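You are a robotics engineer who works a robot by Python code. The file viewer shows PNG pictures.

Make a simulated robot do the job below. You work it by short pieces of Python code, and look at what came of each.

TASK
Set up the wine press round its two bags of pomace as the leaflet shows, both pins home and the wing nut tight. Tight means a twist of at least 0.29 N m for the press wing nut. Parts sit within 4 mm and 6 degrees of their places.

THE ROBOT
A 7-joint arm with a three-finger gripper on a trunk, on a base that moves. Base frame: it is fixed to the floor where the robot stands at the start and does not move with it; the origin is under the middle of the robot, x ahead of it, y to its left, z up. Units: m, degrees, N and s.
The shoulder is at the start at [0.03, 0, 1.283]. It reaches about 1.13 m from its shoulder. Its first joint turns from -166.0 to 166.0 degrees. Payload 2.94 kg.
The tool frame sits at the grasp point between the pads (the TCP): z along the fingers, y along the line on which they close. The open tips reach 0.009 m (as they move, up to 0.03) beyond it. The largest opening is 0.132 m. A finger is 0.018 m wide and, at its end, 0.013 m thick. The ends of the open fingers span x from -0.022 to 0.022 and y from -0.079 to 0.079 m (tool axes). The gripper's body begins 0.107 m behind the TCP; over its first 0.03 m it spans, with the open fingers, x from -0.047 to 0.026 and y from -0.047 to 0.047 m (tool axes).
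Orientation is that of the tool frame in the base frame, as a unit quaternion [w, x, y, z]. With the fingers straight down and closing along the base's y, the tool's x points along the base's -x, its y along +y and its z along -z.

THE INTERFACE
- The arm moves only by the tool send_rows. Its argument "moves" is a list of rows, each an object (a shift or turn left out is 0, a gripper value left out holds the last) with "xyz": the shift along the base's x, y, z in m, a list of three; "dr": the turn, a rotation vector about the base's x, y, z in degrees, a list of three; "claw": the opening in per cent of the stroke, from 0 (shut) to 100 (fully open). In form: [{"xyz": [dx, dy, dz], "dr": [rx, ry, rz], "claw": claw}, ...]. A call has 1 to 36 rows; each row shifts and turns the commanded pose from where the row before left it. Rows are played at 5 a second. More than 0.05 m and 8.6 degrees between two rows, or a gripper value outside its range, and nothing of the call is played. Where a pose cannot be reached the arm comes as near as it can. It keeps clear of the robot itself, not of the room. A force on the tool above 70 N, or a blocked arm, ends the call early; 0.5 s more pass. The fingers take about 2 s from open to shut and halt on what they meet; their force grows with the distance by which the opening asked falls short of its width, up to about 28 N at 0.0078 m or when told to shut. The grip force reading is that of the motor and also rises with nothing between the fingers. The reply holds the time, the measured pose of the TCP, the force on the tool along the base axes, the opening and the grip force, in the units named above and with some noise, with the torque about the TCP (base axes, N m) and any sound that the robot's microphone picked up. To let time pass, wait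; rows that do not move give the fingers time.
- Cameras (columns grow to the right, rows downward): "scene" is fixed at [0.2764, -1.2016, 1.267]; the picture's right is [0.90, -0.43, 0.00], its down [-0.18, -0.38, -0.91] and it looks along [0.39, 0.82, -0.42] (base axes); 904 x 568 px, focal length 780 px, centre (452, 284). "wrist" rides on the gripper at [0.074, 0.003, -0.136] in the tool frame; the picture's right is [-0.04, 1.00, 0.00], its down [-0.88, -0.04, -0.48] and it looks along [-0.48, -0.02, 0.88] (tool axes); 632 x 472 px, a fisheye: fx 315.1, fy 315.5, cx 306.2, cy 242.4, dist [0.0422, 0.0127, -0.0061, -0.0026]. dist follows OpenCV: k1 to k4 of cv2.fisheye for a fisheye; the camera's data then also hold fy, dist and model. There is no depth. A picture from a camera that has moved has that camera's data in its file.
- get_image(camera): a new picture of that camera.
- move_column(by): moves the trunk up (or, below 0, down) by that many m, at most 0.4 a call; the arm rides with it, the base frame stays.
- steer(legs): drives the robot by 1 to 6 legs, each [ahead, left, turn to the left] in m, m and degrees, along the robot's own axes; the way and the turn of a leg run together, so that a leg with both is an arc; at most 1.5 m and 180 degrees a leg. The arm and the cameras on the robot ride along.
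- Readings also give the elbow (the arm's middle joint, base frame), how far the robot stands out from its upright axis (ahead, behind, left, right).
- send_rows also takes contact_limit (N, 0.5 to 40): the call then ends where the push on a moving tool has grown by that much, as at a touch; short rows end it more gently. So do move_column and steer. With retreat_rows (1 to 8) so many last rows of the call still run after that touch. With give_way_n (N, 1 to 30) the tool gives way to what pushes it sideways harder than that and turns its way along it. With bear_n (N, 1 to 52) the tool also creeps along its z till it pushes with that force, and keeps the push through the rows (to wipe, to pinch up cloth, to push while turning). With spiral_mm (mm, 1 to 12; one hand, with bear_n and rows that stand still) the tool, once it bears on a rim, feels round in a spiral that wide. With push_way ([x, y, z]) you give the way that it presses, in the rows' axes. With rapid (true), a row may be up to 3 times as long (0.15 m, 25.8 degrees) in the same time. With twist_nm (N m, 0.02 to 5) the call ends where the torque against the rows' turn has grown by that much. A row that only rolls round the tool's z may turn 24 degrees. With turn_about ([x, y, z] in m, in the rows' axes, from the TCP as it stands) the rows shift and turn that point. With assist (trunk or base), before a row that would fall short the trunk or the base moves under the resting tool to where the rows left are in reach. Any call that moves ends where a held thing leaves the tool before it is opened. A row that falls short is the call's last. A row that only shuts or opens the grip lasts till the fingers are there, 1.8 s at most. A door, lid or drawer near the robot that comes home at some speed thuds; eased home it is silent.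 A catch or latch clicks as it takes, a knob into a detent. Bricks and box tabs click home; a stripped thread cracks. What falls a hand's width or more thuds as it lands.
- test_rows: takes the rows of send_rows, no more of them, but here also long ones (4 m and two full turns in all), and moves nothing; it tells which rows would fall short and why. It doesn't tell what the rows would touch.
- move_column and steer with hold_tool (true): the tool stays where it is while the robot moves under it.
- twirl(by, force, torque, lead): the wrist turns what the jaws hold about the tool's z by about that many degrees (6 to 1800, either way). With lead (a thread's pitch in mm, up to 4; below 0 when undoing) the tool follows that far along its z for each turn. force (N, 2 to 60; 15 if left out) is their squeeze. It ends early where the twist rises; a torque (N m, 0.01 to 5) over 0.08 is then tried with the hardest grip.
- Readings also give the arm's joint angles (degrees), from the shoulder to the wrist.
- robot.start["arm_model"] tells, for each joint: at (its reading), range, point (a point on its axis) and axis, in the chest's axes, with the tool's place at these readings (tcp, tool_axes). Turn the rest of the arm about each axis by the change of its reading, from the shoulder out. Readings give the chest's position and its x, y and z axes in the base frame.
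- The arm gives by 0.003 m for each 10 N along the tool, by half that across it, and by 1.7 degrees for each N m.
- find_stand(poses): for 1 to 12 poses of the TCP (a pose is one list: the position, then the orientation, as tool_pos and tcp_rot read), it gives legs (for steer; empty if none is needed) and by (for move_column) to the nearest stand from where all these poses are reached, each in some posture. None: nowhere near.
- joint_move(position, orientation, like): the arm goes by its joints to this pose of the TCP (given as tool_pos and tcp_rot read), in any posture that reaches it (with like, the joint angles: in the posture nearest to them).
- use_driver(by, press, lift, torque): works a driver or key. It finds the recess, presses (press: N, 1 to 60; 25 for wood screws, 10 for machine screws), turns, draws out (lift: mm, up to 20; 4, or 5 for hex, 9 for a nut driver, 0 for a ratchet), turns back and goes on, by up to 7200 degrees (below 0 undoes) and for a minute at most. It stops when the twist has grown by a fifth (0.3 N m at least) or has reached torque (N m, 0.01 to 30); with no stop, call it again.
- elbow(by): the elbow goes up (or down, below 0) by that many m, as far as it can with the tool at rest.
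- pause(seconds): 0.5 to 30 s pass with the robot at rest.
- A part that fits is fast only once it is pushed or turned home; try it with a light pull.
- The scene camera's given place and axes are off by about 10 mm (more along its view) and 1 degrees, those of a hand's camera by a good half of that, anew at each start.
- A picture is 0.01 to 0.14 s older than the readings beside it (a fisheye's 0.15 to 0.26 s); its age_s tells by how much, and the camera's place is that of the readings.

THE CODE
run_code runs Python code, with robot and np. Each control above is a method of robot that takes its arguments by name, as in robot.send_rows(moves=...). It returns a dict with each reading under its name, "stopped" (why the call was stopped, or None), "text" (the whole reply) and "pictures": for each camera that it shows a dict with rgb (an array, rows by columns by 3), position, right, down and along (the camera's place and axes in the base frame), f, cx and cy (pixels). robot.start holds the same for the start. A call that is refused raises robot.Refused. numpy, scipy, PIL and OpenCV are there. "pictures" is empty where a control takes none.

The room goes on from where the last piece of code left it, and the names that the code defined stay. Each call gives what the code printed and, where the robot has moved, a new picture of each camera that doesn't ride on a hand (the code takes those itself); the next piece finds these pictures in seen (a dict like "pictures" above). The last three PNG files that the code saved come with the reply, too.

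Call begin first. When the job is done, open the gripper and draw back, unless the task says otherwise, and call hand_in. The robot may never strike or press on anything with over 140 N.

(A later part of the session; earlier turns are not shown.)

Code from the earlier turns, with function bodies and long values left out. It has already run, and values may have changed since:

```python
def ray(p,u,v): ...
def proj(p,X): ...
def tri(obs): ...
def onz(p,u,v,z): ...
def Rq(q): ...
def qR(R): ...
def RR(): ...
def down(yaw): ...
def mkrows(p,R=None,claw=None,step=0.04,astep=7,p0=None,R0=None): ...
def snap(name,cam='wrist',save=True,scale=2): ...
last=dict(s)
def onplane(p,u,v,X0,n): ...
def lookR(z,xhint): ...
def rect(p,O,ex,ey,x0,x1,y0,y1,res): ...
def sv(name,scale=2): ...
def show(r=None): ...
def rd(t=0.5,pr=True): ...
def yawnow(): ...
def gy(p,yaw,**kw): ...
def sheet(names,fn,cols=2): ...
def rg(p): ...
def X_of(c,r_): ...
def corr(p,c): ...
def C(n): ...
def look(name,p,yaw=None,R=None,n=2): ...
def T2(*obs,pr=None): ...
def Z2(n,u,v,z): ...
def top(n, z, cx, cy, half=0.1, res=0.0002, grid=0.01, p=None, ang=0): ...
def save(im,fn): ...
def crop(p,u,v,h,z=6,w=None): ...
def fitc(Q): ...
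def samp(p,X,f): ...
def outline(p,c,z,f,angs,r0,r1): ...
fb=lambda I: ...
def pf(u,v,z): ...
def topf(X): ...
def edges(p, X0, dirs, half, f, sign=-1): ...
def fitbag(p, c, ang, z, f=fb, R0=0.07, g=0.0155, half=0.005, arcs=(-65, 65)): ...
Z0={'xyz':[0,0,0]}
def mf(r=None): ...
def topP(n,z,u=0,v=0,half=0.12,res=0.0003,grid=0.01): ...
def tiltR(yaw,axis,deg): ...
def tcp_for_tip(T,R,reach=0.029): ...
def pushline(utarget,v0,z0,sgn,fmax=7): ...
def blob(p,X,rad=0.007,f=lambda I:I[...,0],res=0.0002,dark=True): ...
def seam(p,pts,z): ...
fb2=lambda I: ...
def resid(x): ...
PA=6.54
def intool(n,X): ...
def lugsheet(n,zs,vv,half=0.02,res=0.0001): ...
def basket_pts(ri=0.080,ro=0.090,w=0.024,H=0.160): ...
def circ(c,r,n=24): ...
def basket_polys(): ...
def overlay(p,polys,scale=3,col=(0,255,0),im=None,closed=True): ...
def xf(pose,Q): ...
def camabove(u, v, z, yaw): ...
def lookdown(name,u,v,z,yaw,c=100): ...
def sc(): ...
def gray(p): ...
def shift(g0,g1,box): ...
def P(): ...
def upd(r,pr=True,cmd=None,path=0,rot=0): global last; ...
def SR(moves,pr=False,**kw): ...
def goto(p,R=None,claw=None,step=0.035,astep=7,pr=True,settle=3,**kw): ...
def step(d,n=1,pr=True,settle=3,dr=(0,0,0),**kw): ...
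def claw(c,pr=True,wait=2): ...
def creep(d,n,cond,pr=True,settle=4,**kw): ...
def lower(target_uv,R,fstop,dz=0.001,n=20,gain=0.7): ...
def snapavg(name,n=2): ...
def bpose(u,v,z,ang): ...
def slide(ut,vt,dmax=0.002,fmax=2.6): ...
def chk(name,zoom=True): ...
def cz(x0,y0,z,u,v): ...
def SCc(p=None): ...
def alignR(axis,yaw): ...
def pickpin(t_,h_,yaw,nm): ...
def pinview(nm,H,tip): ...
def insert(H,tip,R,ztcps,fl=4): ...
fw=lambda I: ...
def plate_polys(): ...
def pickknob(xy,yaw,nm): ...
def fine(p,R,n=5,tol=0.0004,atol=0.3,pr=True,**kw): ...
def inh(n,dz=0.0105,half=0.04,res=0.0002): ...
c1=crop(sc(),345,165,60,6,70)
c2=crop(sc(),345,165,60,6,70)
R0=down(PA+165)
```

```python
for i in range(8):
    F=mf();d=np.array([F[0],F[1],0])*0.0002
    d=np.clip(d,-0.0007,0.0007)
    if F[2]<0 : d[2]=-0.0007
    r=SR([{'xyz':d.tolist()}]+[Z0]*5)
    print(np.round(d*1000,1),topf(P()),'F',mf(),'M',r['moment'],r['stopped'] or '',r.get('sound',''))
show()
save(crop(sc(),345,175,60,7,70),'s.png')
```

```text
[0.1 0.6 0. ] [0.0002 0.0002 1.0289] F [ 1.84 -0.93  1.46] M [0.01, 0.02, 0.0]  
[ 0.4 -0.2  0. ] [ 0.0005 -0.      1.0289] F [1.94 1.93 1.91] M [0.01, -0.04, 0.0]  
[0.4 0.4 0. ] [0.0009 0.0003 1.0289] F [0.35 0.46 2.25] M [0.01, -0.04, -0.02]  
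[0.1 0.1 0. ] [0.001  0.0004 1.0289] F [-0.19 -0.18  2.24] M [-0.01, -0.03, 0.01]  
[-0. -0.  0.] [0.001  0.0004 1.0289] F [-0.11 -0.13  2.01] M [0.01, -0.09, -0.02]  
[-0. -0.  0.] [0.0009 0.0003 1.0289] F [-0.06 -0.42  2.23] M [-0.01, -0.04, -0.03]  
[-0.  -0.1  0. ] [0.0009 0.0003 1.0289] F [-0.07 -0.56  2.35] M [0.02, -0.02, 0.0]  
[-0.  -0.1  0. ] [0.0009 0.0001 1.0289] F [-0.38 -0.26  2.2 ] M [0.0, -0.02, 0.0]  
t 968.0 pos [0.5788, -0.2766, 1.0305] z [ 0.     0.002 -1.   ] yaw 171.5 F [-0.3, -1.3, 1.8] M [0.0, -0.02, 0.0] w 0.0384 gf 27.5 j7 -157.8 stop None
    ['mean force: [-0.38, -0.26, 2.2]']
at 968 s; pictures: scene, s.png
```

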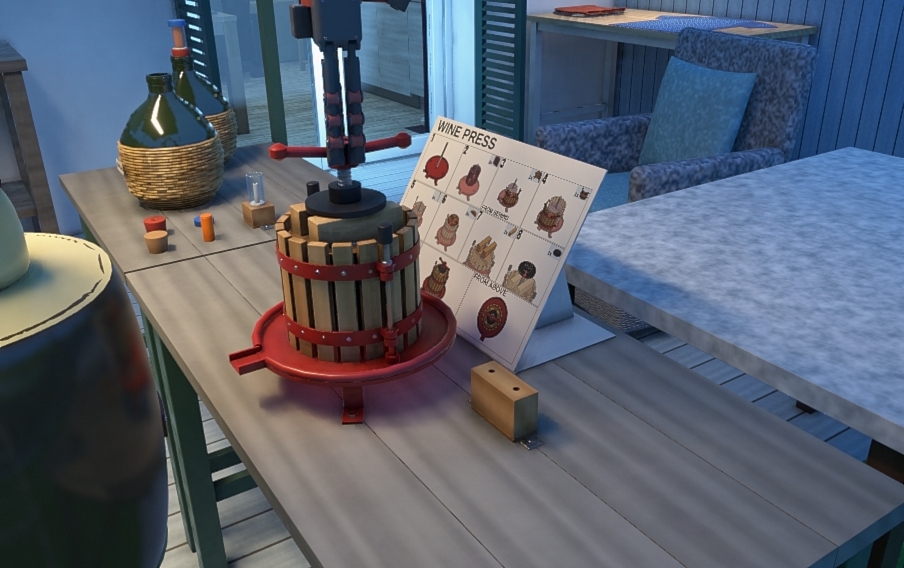

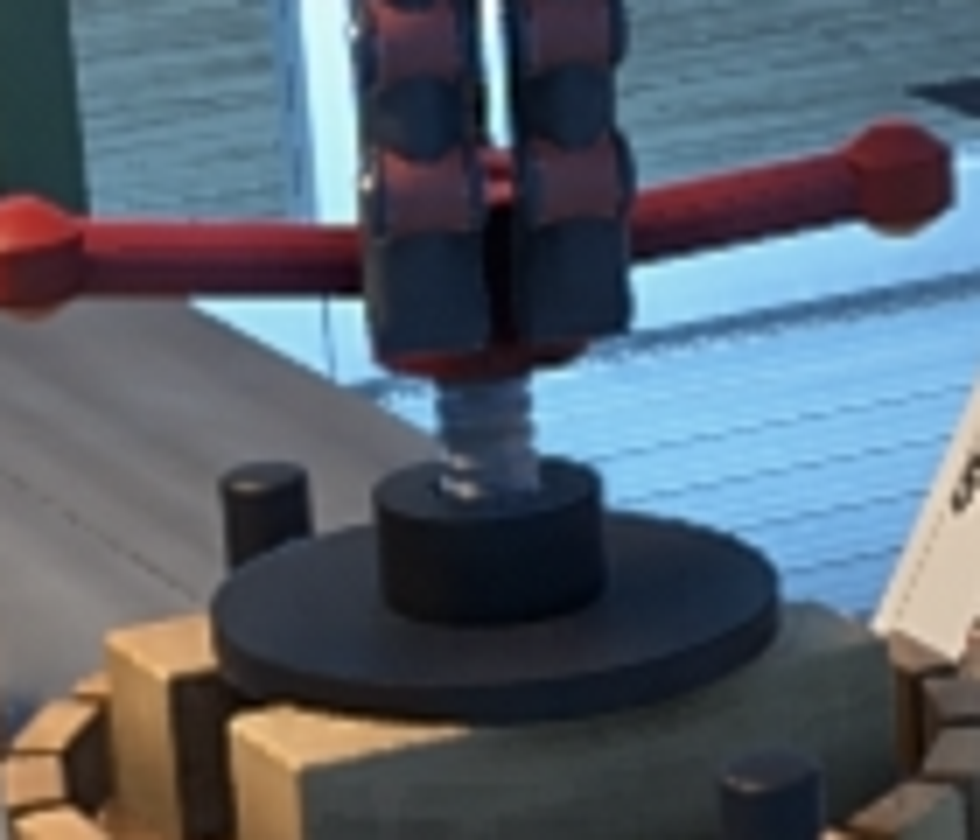

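```python
LOG=[];TURN=[0.0]
def turnstep(a,Ft=1.0,n=3,tw=0.2,settle=4,pitch=0.005,gz=0.6,lat=0.00012,pr=True):
    F=mf();d=np.clip(np.array([F[0],F[1],0])*lat,-0.0005,0.0005)
    d[2]=-pitch*a/360+np.clip(gz*(F[2]-Ft)/3300,-0.0006,0.0012)
    y0=yawnow()
    kw={'twist_nm':tw} if tw else {}
    r=SR([{'xyz':(d/n).tolist(),'dr':[0,0,-a/n]}]*n+[Z0]*settle,**kw)
    TURN[0]+=(y0-yawnow()+180)%360-180
    LOG.append((TURN[0],P()[2],r['tool_pos'][2],*mf(),*r['moment']))
    ex=[l for l in r['text'].split('\n') if not l.startswith(('t:','tool_pos','tcp_rot','ft_force','moment','width','gripper_force','joint angles','elbow:','trunk travel','robot x','stands out','chest','joints allow','mean force'))]
    if pr: print('turn %.0f yaw %.1f'%(TURN[0],yawnow()),topf(P()),'zraw',r['tool_pos'][2],'F',mf(),'M',r['moment'],'j7',r['joint angles'][-1],r['stopped'] or '',ex or '')
    return r
for i in range(7):
    r=turnstep(21)
    if r['stopped'] or abs(r['moment'][2])>0.15 or np.linalg.norm(mf())>12: break
save(crop(sc(),345,175,60,7,70),'s.png')
snapavg('n7',1);sv('n7')
```

```text
turn 21 yaw 150.3 [0.0008 0.0001 1.0289] zraw 1.0302 F [-0.53 -0.09  2.19] M [0.04, 0.01, 0.0] j7 -136.7  
turn 42 yaw 129.6 [0.0011 0.001  1.0301] zraw 1.0304 F [-0.06 -0.77 -0.83] M [0.08, -0.04, -0.02] j7 -115.5  
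turn 63 yaw 108.6 [0.0011 0.0009 1.0295] zraw 1.0301 F [ 0.2  -0.85 -1.24] M [0.02, 0.01, -0.05] j7 -94.4  
turn 84 yaw 87.2 [0.0008 0.0006 1.0294] zraw 1.0296 F [-0.19 -0.86  1.89] M [-0.06, 0.1, -0.07] j7 -73.4  
turn 105 yaw 66.6 [0.0008 0.0005 1.0292] zraw 1.0293 F [ 2.36 -2.21  1.53] M [0.03, 0.05, 0.01] j7 -52.2  
turn 126 yaw 45.3 [ 0.0013 -0.0002  1.0291] zraw 1.0291 F [ 0.94 -3.72  0.37] M [-0.01, 0.03, -0.02] j7 -31.0  
turn 147 yaw 24.4 [ 0.0014 -0.0007  1.0287] zraw 1.0288 F [ 0.21 -1.26  1.97] M [0.03, 0.01, -0.02] j7 -10.2
at 979 s; pictures: scene, s.png, n7.png
```

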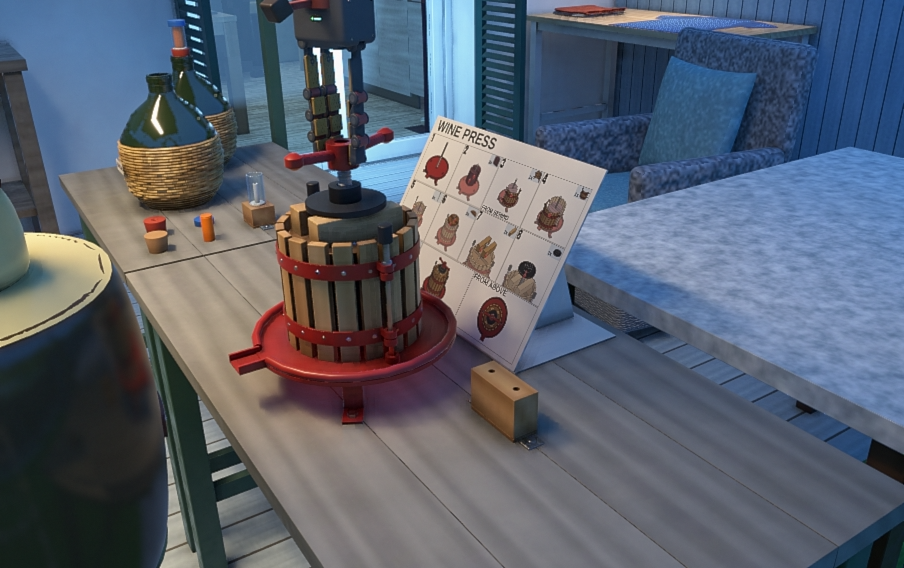

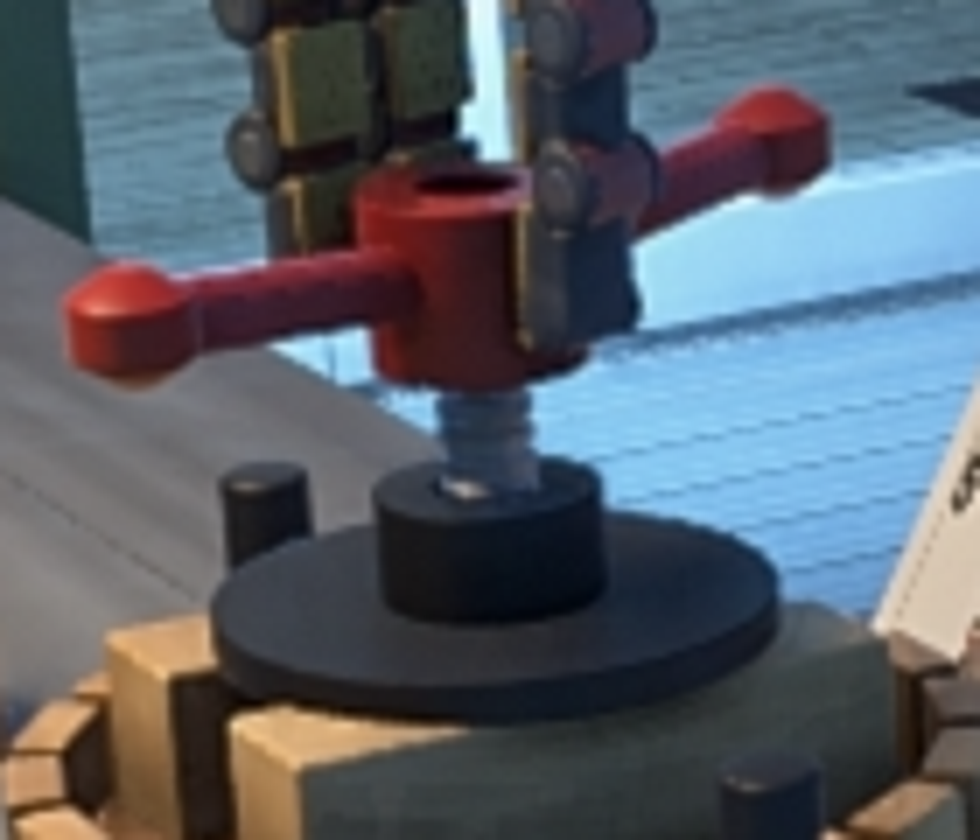

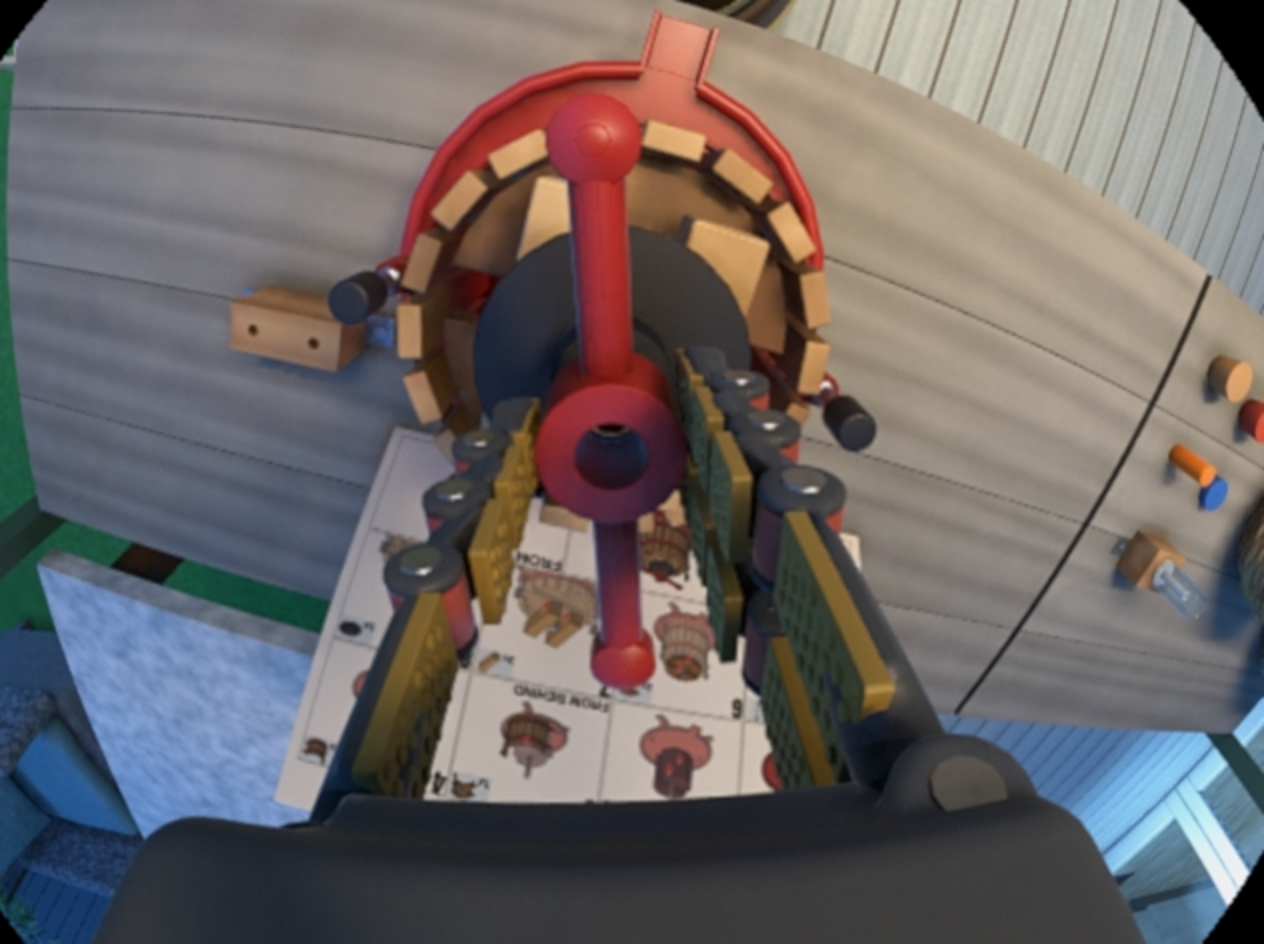

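```python
for i in range(8):
    r=turnstep(21,Ft=0.0)
    if r['stopped'] or abs(r['moment'][2])>0.15 or np.linalg.norm(mf())>12: break
save(crop(sc(),345,175,60,7,70),'s.png')
if not r['stopped']:
    creep([0,0,0.0008],4,lambda F:F[2]<-7.5)
    print(last['tool_pos'])
```

```text
turn 168 yaw 3.4 [ 0.0009 -0.0011  1.0286] zraw 1.0285 F [-0.28 -1.08 -0.54] M [0.1, -0.01, 0.0] j7 10.6  
turn 189 yaw -17.4 [ 0.0006 -0.0013  1.0282] zraw 1.0282 F [-0.56 -0.33 -1.54] M [0.08, 0.0, -0.06] j7 31.2  
turn 210 yaw -38.6 [ 0.0002 -0.001   1.0277] zraw 1.0278 F [-3.17  1.34 -0.73] M [0.06, 0.04, 0.06] j7 52.3  
turn 231 yaw -59.6 [-0.0002 -0.0008  1.0273] zraw 1.0275 F [-4.31  1.95  1.83] M [0.05, -0.01, 0.0] j7 72.9  
turn 252 yaw -80.6 [-0.0002 -0.001   1.0269] zraw 1.0268 F [-1.58  0.17 -1.19] M [0.03, 0.0, -0.06] j7 93.8  
turn 273 yaw -101.6 [-0.0002 -0.001   1.0265] zraw 1.0265 F [-0.68 -0.61 -1.48] M [0.07, 0.02, 0.0] j7 114.8  
turn 294 yaw -122.8 [-0.0006 -0.0009  1.026 ] zraw 1.0261 F [-0.24 -0.75  1.52] M [0.06, 0.01, -0.01] j7 136.0  
turn 315 yaw -143.4 [-0.0006 -0.001   1.026 ] zraw 1.0259 F [-0.54 -0.43  2.  ] M [0.06, 0.0, -0.06] j7 156.8  
[-0.0006 -0.001   1.0268] F [ 0.12 -0.39 -0.41] M [0.08, 0.08, -0.06] 
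[-0.0006 -0.001   1.0276] F [ 0.11 -0.45 -3.55] M [0.04, 0.02, -0.06] 
[-0.0006 -0.001   1.0284] F [ 0.06 -0.33 -7.41] M [0.05, -0.03, -0.02] 
[-0.0006 -0.001   1.0292] F [-0.19 -0.43 -7.55] M [0.06, 0.02, -0.05] 
[0.5769, -0.2768, 1.0259]
at 995 s; pictures: scene, s.png
```

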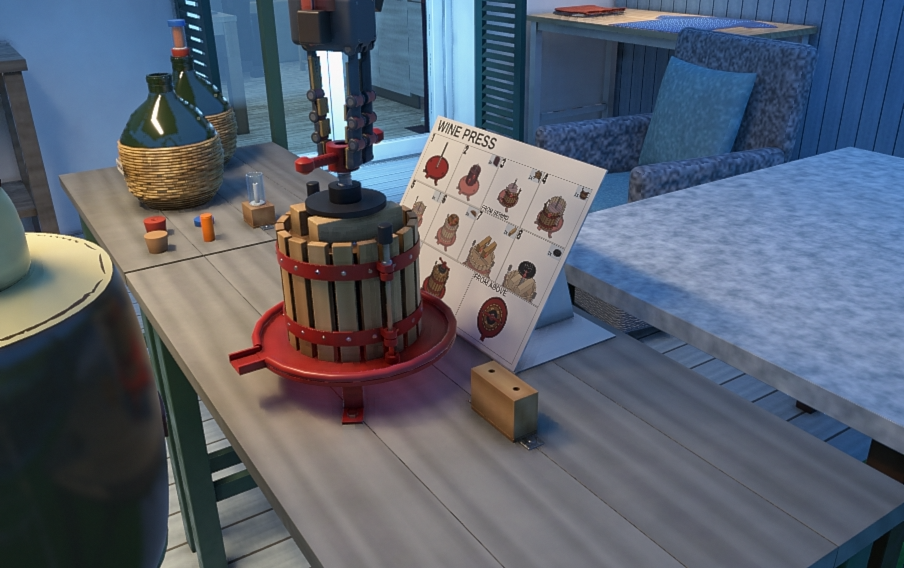

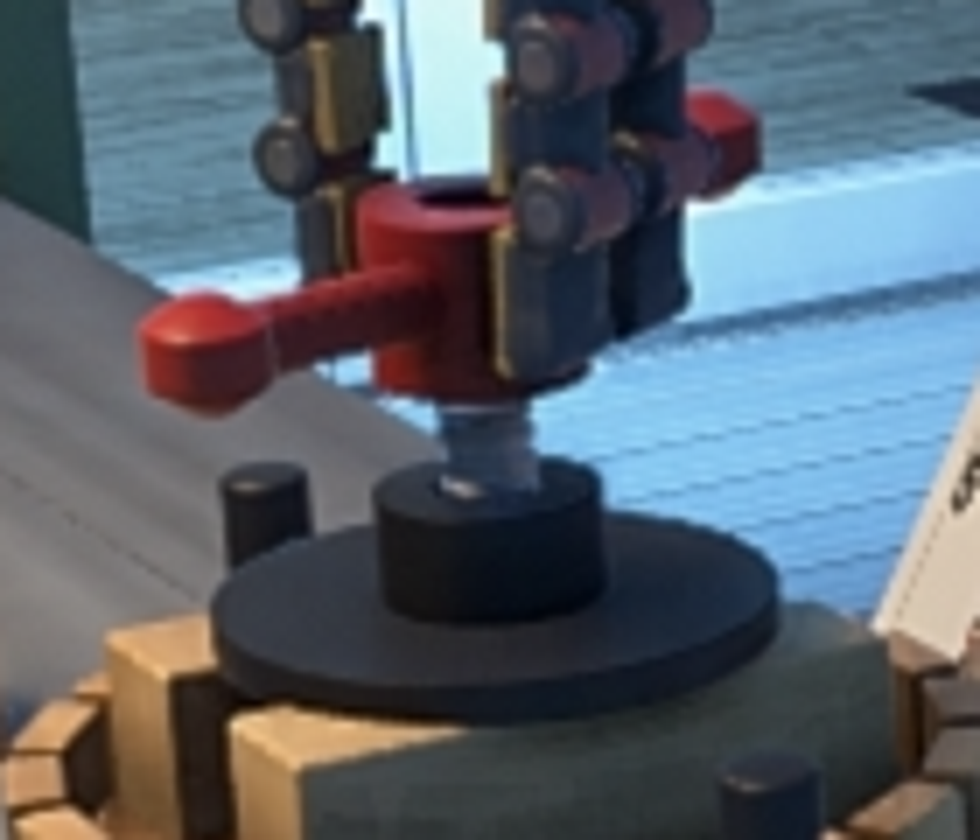

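```python
CUV=(0.0003,-0.0005)
def relax(Ft=-1.0,n=3,pr=False):
    for i in range(n):
        F=mf()
        if abs(F[2]-Ft)<1.5 and np.hypot(F[0],F[1])<1.5: break
        d=np.clip(np.array([F[0]*0.00012,F[1]*0.00012,(F[2]-Ft)*0.00025]),-0.0015,0.0015)
        SR([{'xyz':d.tolist()}]+[Z0]*4)
        if pr: print('relax',mf(),last['tool_pos'])
def release_up(h=0.037,pr=False):
    relax(pr=pr)
    z=last['tool_pos'][2];y=yawnow()
    claw(44,pr=pr,wait=3)
    if pr: print(mf())
    r=step([0,0,h],3,pr=pr,settle=1)
    return z,y
def back_down(z,y,back=180,pr=False):
    n=int(np.ceil(abs(back)/23))
    SR([{'dr':[0,0,back/n]}]*n+[Z0]*2)
    R=down(y+back)
    fine(pf(CUV[0],CUV[1],z+0.03),R,n=2,pr=pr)
    r=goto(pf(CUV[0],CUV[1],z),R,step=0.008,contact_limit=4,pr=pr)
    if r['stopped']: show();return False
    fine(pf(CUV[0],CUV[1],z),R,n=2,pr=pr)
    return True
zN,yN=release_up(pr=True)
print(zN,yN)
snapavg('n8',1);sv('n8')
save(crop(sc(),345,160,70,6,80),'s.png')
```

```text
relax [-0.37 -0.57 -5.38] [0.5769, -0.2768, 1.0259]
relax [-0.79 -0.52 -1.27] [0.5769, -0.2768, 1.0259]
t 998.7 pos [0.5778, -0.2765, 1.0252] z [-0.001  0.002 -1.   ] yaw -143.4 F [-0.7, -0.7, -0.2] M [0.01, -0.03, 0.0] w 0.0585 gf 0.1 j7 157.1 stop None
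    ['mean force: [-0.41, -0.14, 0.12]']
[-0.41 -0.14  0.12]
t 999.7 pos [0.5774, -0.2761, 1.0631] z [ 0.001  0.003 -1.   ] yaw -143.4 F [0.5, -0.5, -0.3] M [0.0, 0.03, -0.03] w 0.0585 gf 0.1 j7 157.3 stop None
   press frame [-0.0005 -0.0005  1.0626]
1.0259 -143.38372688934143
at 1000 s; pictures: scene, n8.png, s.png
```

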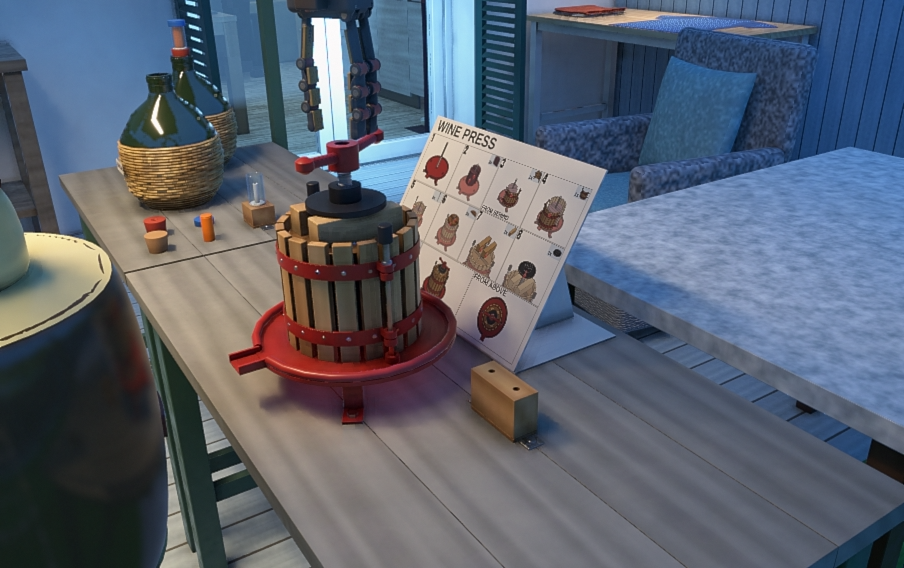

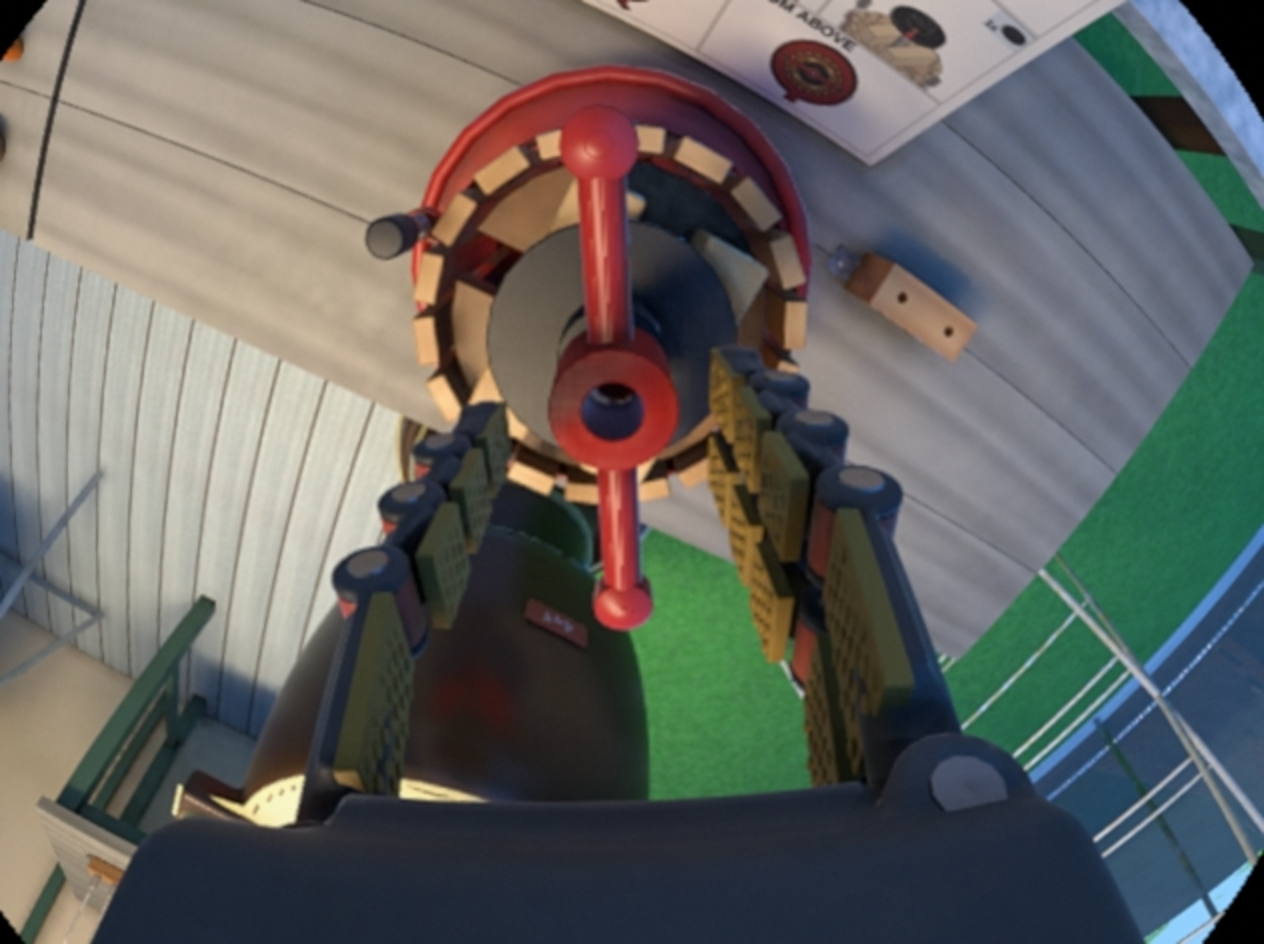

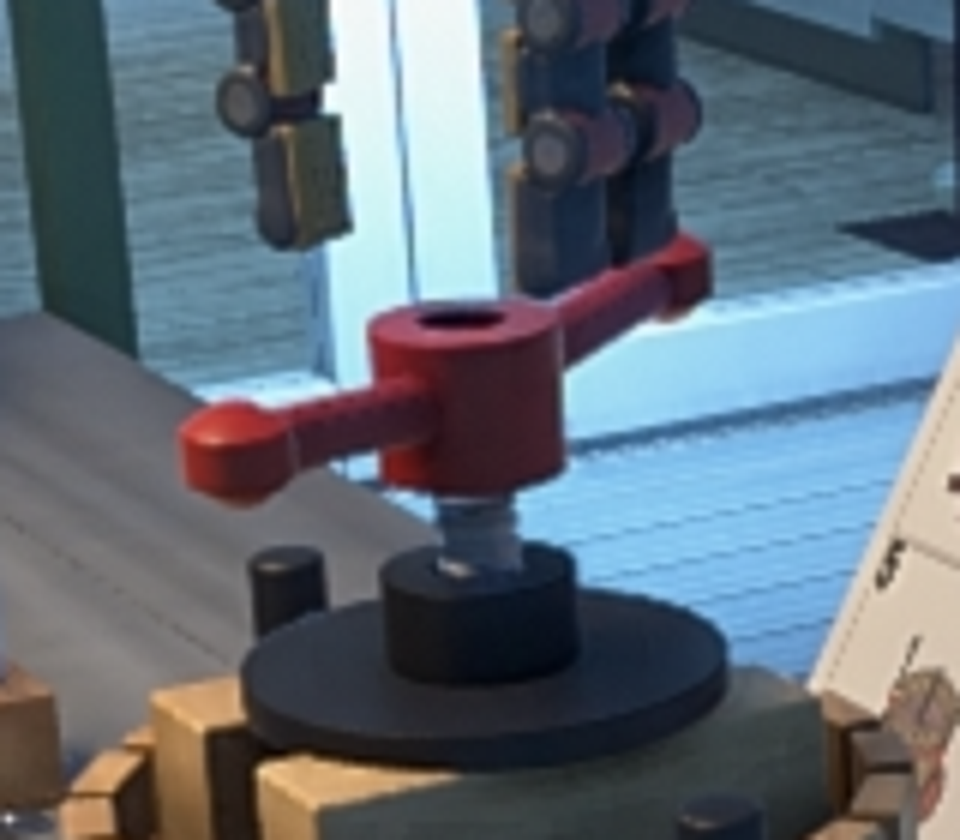

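```python
CUV=(0.0006,-0.0008)
def grip(pr=False):
    claw(35,pr=False,wait=1);claw(0,pr=pr,wait=3)
    relax(0,pr=pr)
def stroke(total=180,a=22.5,Ft=0,stopM=0.13,pr=True,tw=0.2):
    for i in range(int(round(total/a))):
        r=turnstep(a,Ft=Ft,pr=pr,tw=tw)
        if r['stopped'] or abs(r['moment'][2])>stopM or np.linalg.norm(mf())>12: return False
    return True
ok=back_down(zN,yN,pr=True)
snapavg('n9',1);sv('n9')
if ok:
    grip(True)
    ok=stroke()
print(ok)
save(crop(sc(),345,175,60,7,70),'s.png')
```

```text
t 1004.5 pos [0.5806, -0.2765, 1.0546] z [-0.003  0.001 -1.   ] yaw 36.6 F [0.2, -0.7, 0.5] M [0.01, -0.05, -0.02] w 0.0585 gf 0.0 j7 -23.1 stop None
    ['mean force: [0.19, -0.12, -0.14]']
   est err mm [ 0.6  0.1 -0.4] sd [0.5 0.5 0.5] press frame [ 0.0012 -0.0008  1.0555]
t 1006.5 pos [0.5783, -0.2765, 1.0264] z [-0.003  0.001 -1.   ] yaw 36.6 F [-0.5, 0.2, 0.2] M [0.03, -0.03, 0.0] w 0.0585 gf 0.1 j7 -23.0 stop None
    ['mean force: [-0.22, -0.21, -0.19]']
t 1006.5 pos [0.5783, -0.2765, 1.0264] z [-0.003  0.001 -1.   ] yaw 36.6 F [-0.5, 0.2, 0.2] M [0.03, -0.03, 0.0] w 0.0585 gf 0.1 j7 -23.0 stop None
    ['mean force: [-0.22, -0.21, -0.19]']
   est err mm [-0.1  0.1  0.1] sd [0.5 0.5 0.5] press frame [ 0.0006 -0.0007  1.026 ]
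t 1009.1 pos [0.5776, -0.2771, 1.0258] z [ 0.001  0.004 -1.   ] yaw 36.6 F [0.1, -0.4, 0.5] M [0.03, 0.03, 0.01] w 0.0388 gf 27.9 j7 -23.1 stop None
    ['mean force: [0.17, -0.34, 0.02]']
turn 338 yaw 13.9 [ 0.     -0.0008  1.0255] zraw 1.0254 F [-1.14 -0.44  1.9 ] M [0.04, -0.01, -0.03] j7 -0.3  
turn 360 yaw -8.4 [-0.0006 -0.0006  1.0263] zraw 1.027 F [-2.39  1.65  0.  ] M [0.06, 0.02, 0.07] j7 22.0  
turn 382 yaw -30.9 [-0.0011 -0.0001  1.0263] zraw 1.0267 F [-0.43  0.14  0.15] M [0.05, -0.03, -0.05] j7 45.2  
turn 405 yaw -53.2 [-0.0013  0.0001  1.0256] zraw 1.025 F [ 0.76  3.9  -0.37] M [0.03, 0.05, 0.03] j7 67.4  
turn 427 yaw -75.9 [-0.0011  0.0005  1.025 ] zraw 1.0247 F [0.92 3.74 0.03] M [0.08, 0.0, 0.05] j7 89.9  
turn 450 yaw -98.3 [-0.0007  0.0006  1.0242] zraw 1.0236 F [0.19 0.45 0.12] M [0.05, -0.01, -0.06] j7 112.4  
turn 472 yaw -120.7 [-0.0004  0.0006  1.0237] zraw 1.0233 F [ 0.38 -0.32  0.04] M [0.05, 0.0, -0.05] j7 135.0  
turn 495 yaw -143.3 [-0.0001  0.0004  1.0231] zraw 1.0227 F [3.21 1.06 0.05] M [0.07, 0.02, 0.05] j7 157.3  
True
at 1021 s; pictures: scene, n9.png, s.png
```

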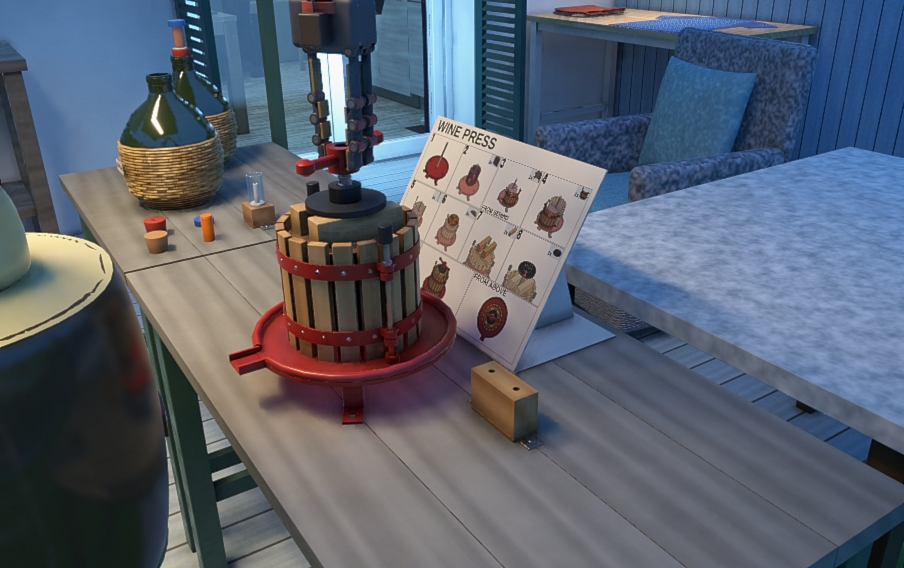

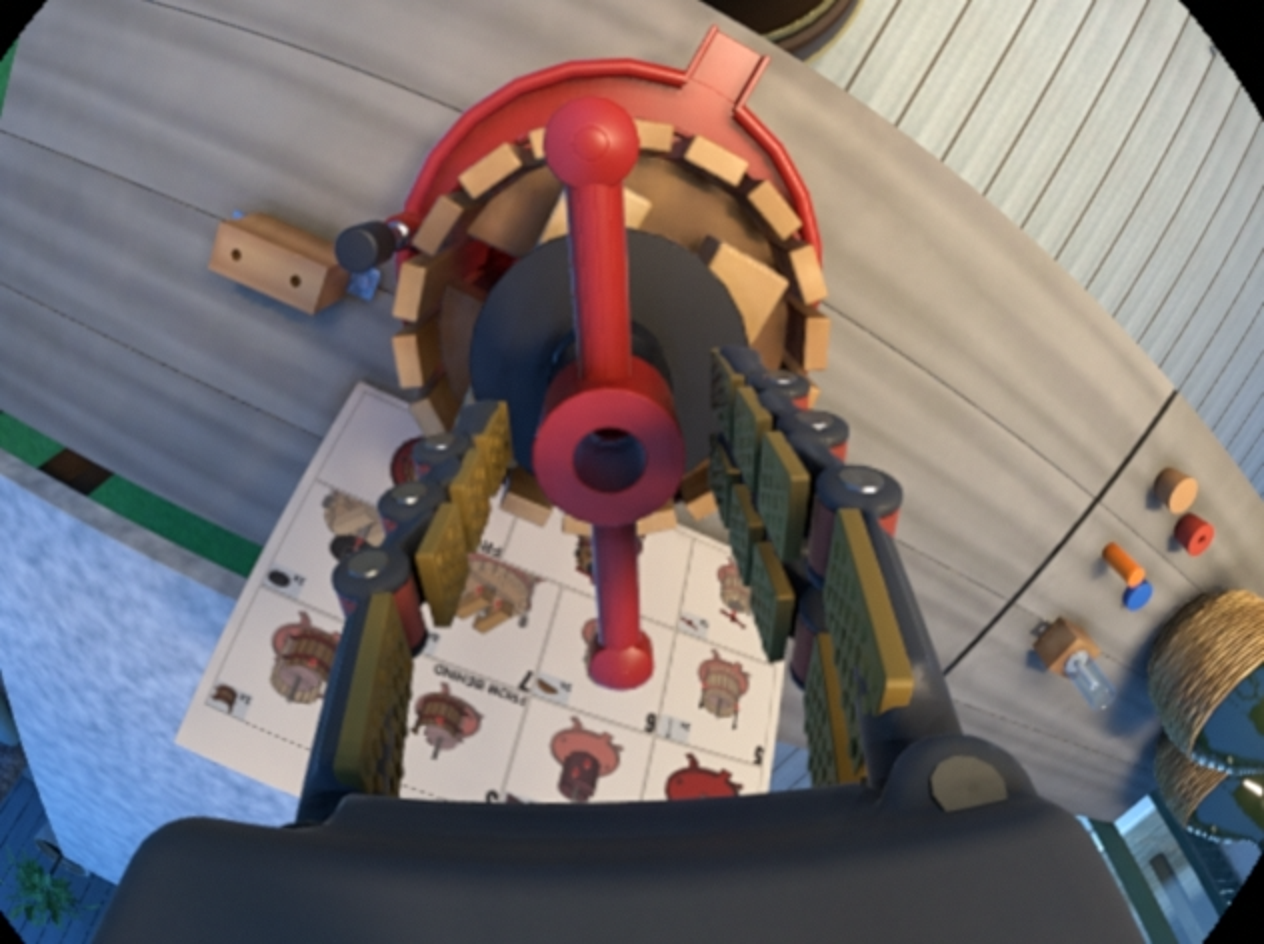

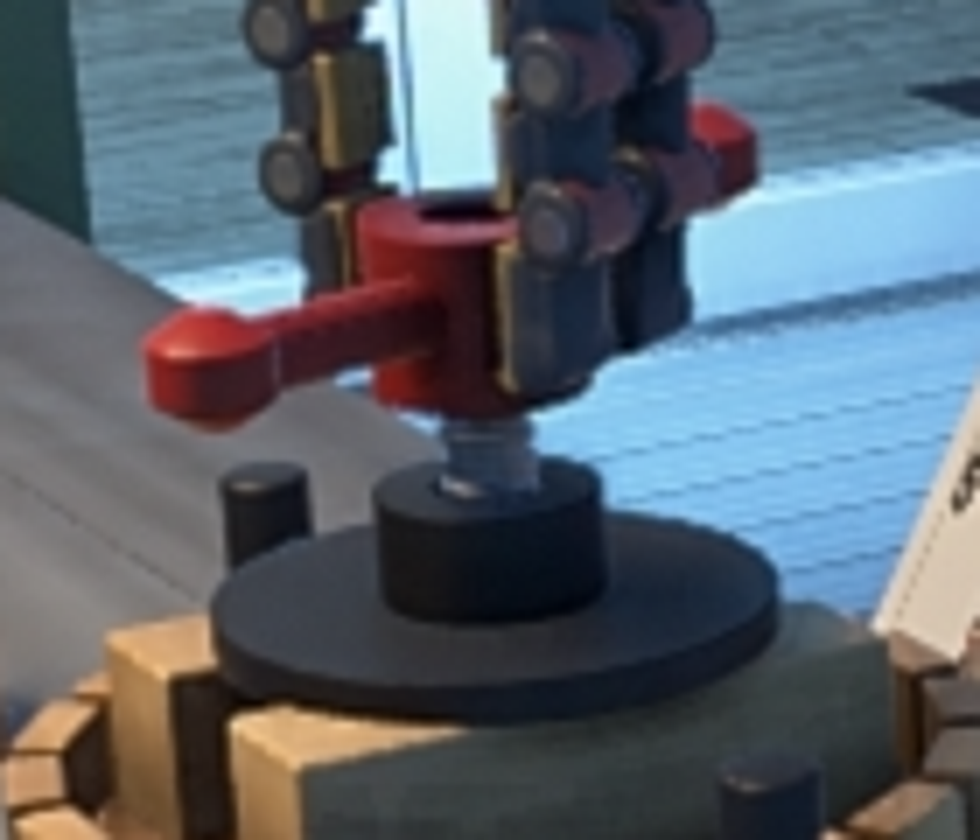

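```python
CUV=(0.0002,-0.0004)
def znom(): return 1.0259-(TURN[0]-315)/360*0.005
def cycle(pr=False,**kw):
    z,y=release_up()
    if not back_down(znom(),y): return False
    grip()
    n0=len(LOG)
    ok=stroke(pr=pr,**kw)
    L=np.array(LOG[n0:]);print('turn %.0f yaw %.1f znom %.4f'%(TURN[0],yawnow(),znom()),topf(P()),'Fmax',np.abs(L[:,3:6]).max(0).round(1),'Mz',L[:,8],last['stopped'])
    return ok
for k in range(3):
    ok=cycle()
    if not ok: break
save(crop(sc(),345,175,60,7,70),'s.png')
snapavg('n9',1);sv('n9')
```

```text
turn 675 yaw -143.2 znom 1.0209 [-0.0006 -0.0001  1.0209] Fmax [4.2 2.5 0.4] Mz [-0.07 -0.04  0.02 -0.02  0.05  0.03 -0.03 -0.07] None
turn 855 yaw -143.2 znom 1.0184 [-0.001  -0.0001  1.0186] Fmax [3.1 2.9 1.8] Mz [ 0.05 -0.04 -0.01  0.05 -0.05 -0.05  0.02  0.05] None
turn 1035 yaw -143.3 znom 1.0159 [-0.0003 -0.      1.0171] Fmax [3.  3.7 0.4] Mz [-0.03 -0.02 -0.07  0.05 -0.01  0.04  0.05  0.03] None
at 1106 s; pictures: scene, s.png, n9.png
```

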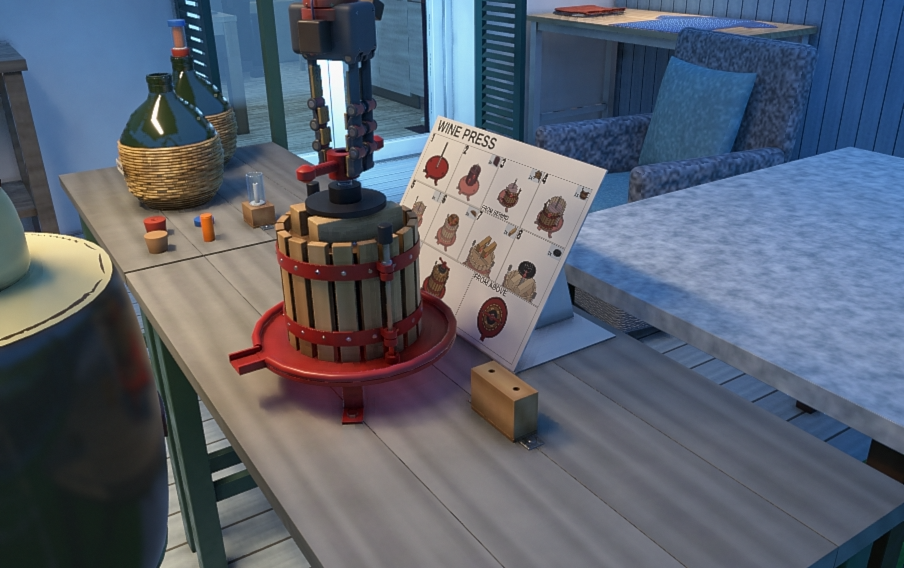

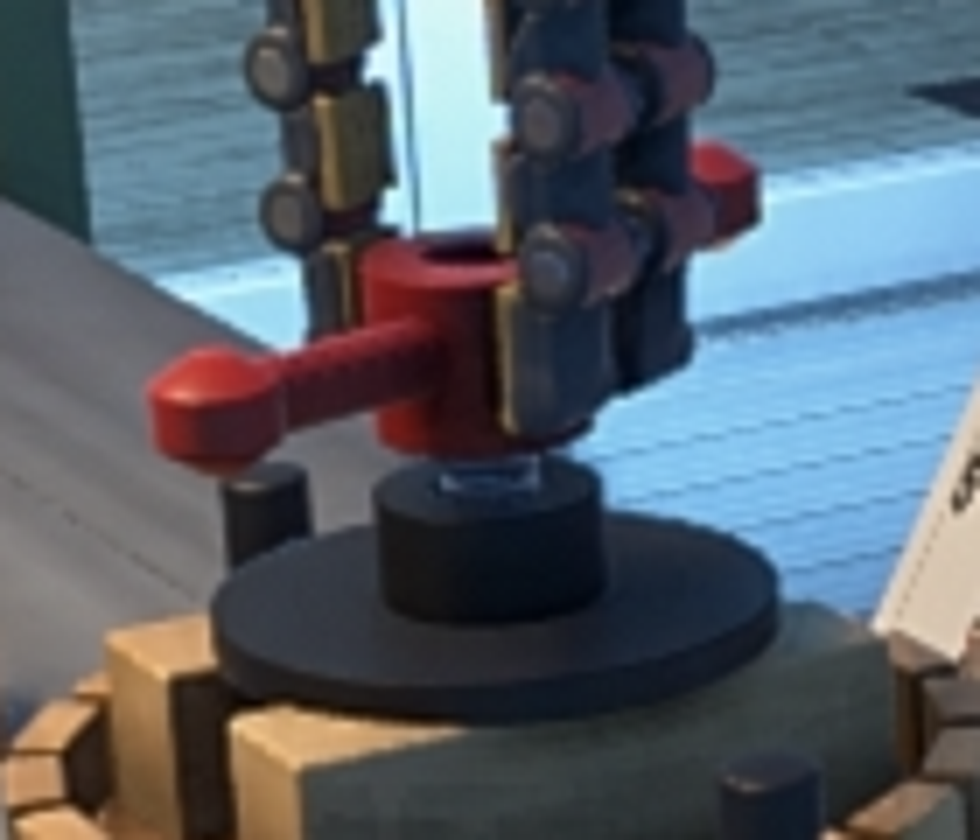

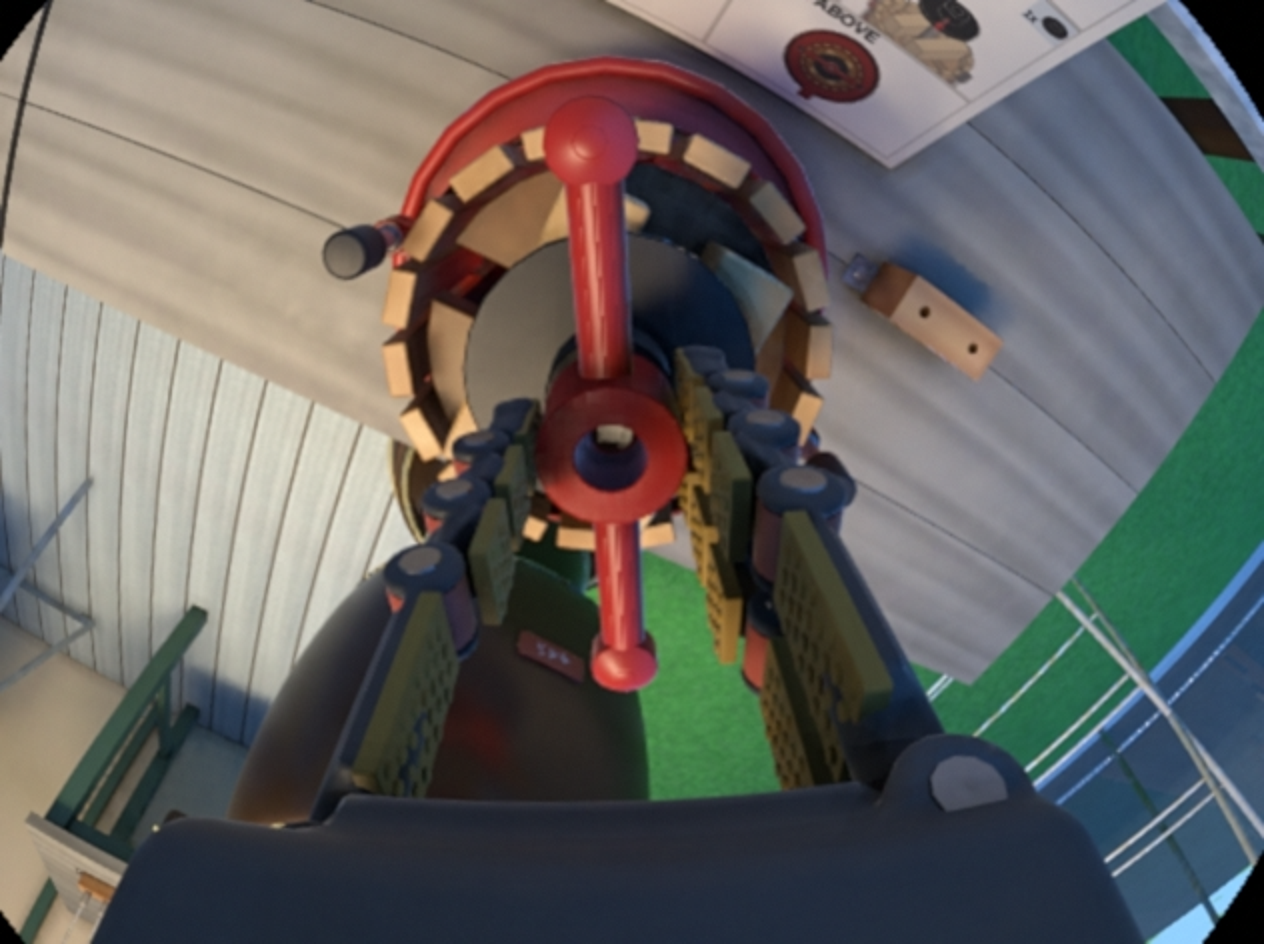

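```python
for k in range(3):
    ok=cycle()
    if not ok: break
save(crop(sc(),345,185,60,7,70),'s.png')
```

```text
turn 1215 yaw -143.4 znom 1.0134 [-0.0008 -0.0004  1.0136] Fmax [4.3 2.4 0.2] Mz [ 0.08 -0.02 -0.07 -0.05  0.01  0.02  0.01 -0.02] None
turn 1395 yaw -143.5 znom 1.0109 [0.     0.0006 1.0109] Fmax [2.9 3.9 1.4] Mz [ 0.03  0.05 -0.03  0.   -0.02  0.03 -0.03  0.04] None
turn 1575 yaw -143.4 znom 1.0084 [-0.0005 -0.0001  1.0087] Fmax [2.7 4.3 0.5] Mz [ 0.04  0.06 -0.02  0.    0.07  0.04 -0.06 -0.07] None
at 1185 s; pictures: scene, s.png
```

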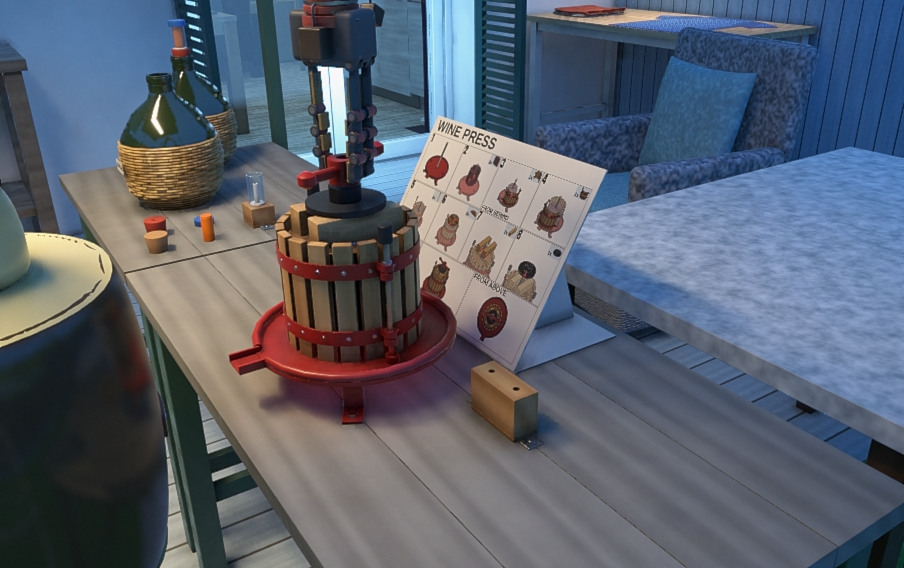

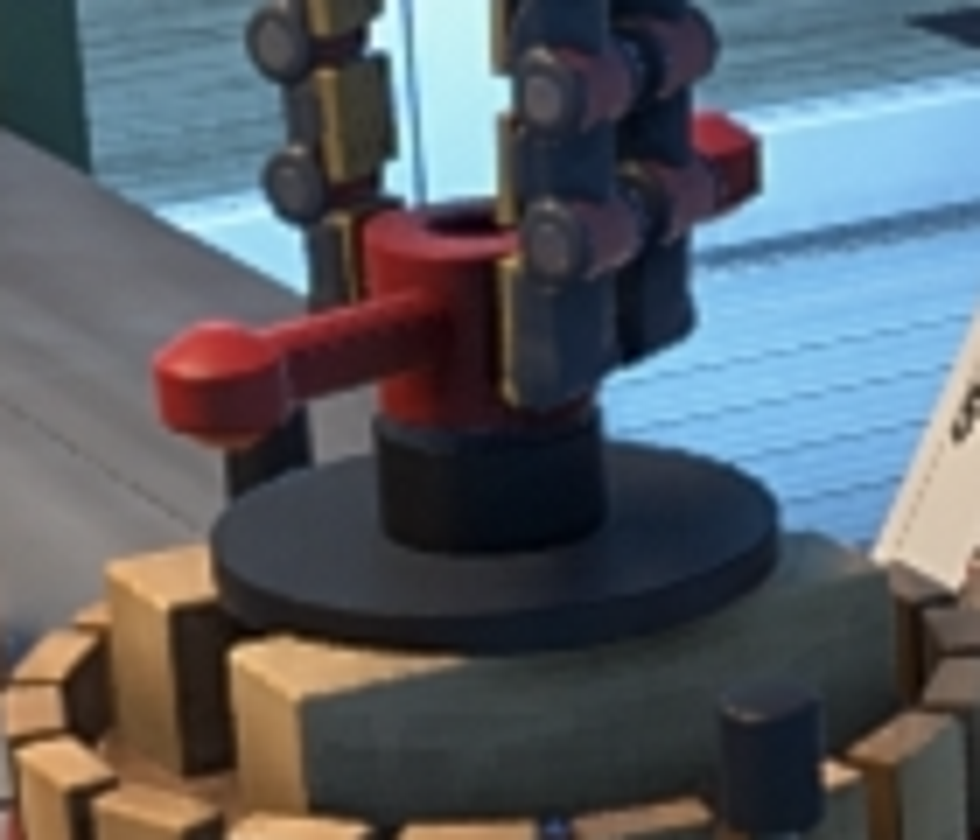

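```python
ref0=sc()
ok=cycle(pr=True)
save(crop(sc(),345,185,60,7,70),'s.png')
```

```text
turn 1598 yaw 14.3 [ 0.0011 -0.0004  1.008 ] zraw 1.0077 F [-0.54 -0.59  0.26] M [0.05, 0.03, -0.05] j7 -0.5  
turn 1620 yaw -8.3 [ 0.001  -0.0005  1.0078] zraw 1.0074 F [-0.36 -0.46 -0.04] M [0.07, 0.01, -0.01] j7 22.1  
turn 1643 yaw -30.7 [ 0.0008 -0.0006  1.0069] zraw 1.0063 F [-0.54  0.36 -0.04] M [0.15, -0.09, 0.0] j7 44.8  
turn 1665 yaw -53.1 [ 0.0007 -0.0006  1.0066] zraw 1.006 F [-3.6   2.37 -0.08] M [0.28, -0.17, -0.02] j7 66.8  
turn 1687 yaw -75.6 [ 0.0003 -0.      1.0065] zraw 1.0068 F [-0.49  0.41  0.05] M [-0.07, 0.25, -0.02] j7 90.0  
turn 1710 yaw -98.0 [0.0002 0.     1.0062] zraw 1.0065 F [-0.23  0.95  0.52] M [0.01, -0.16, -0.01] j7 112.3  
turn 1733 yaw -121.1 [-0.0001  0.0005  1.006 ] zraw 1.006 F [-0.31  0.95  1.46] M [-0.02, 0.0, -0.04] j7 135.0  
turn 1755 yaw -143.3 [-0.0002  0.0007  1.006 ] zraw 1.0057 F [-2.25  2.85  0.15] M [0.12, -0.02, -0.01] j7 157.1  
turn 1755 yaw -143.3 znom 1.0059 [-0.0002  0.0007  1.006 ] Fmax [3.6 2.8 1.5] Mz [-0.05 -0.01  0.   -0.02 -0.02 -0.01 -0.04 -0.01] None
at 1208 s; pictures: scene, s.png
```

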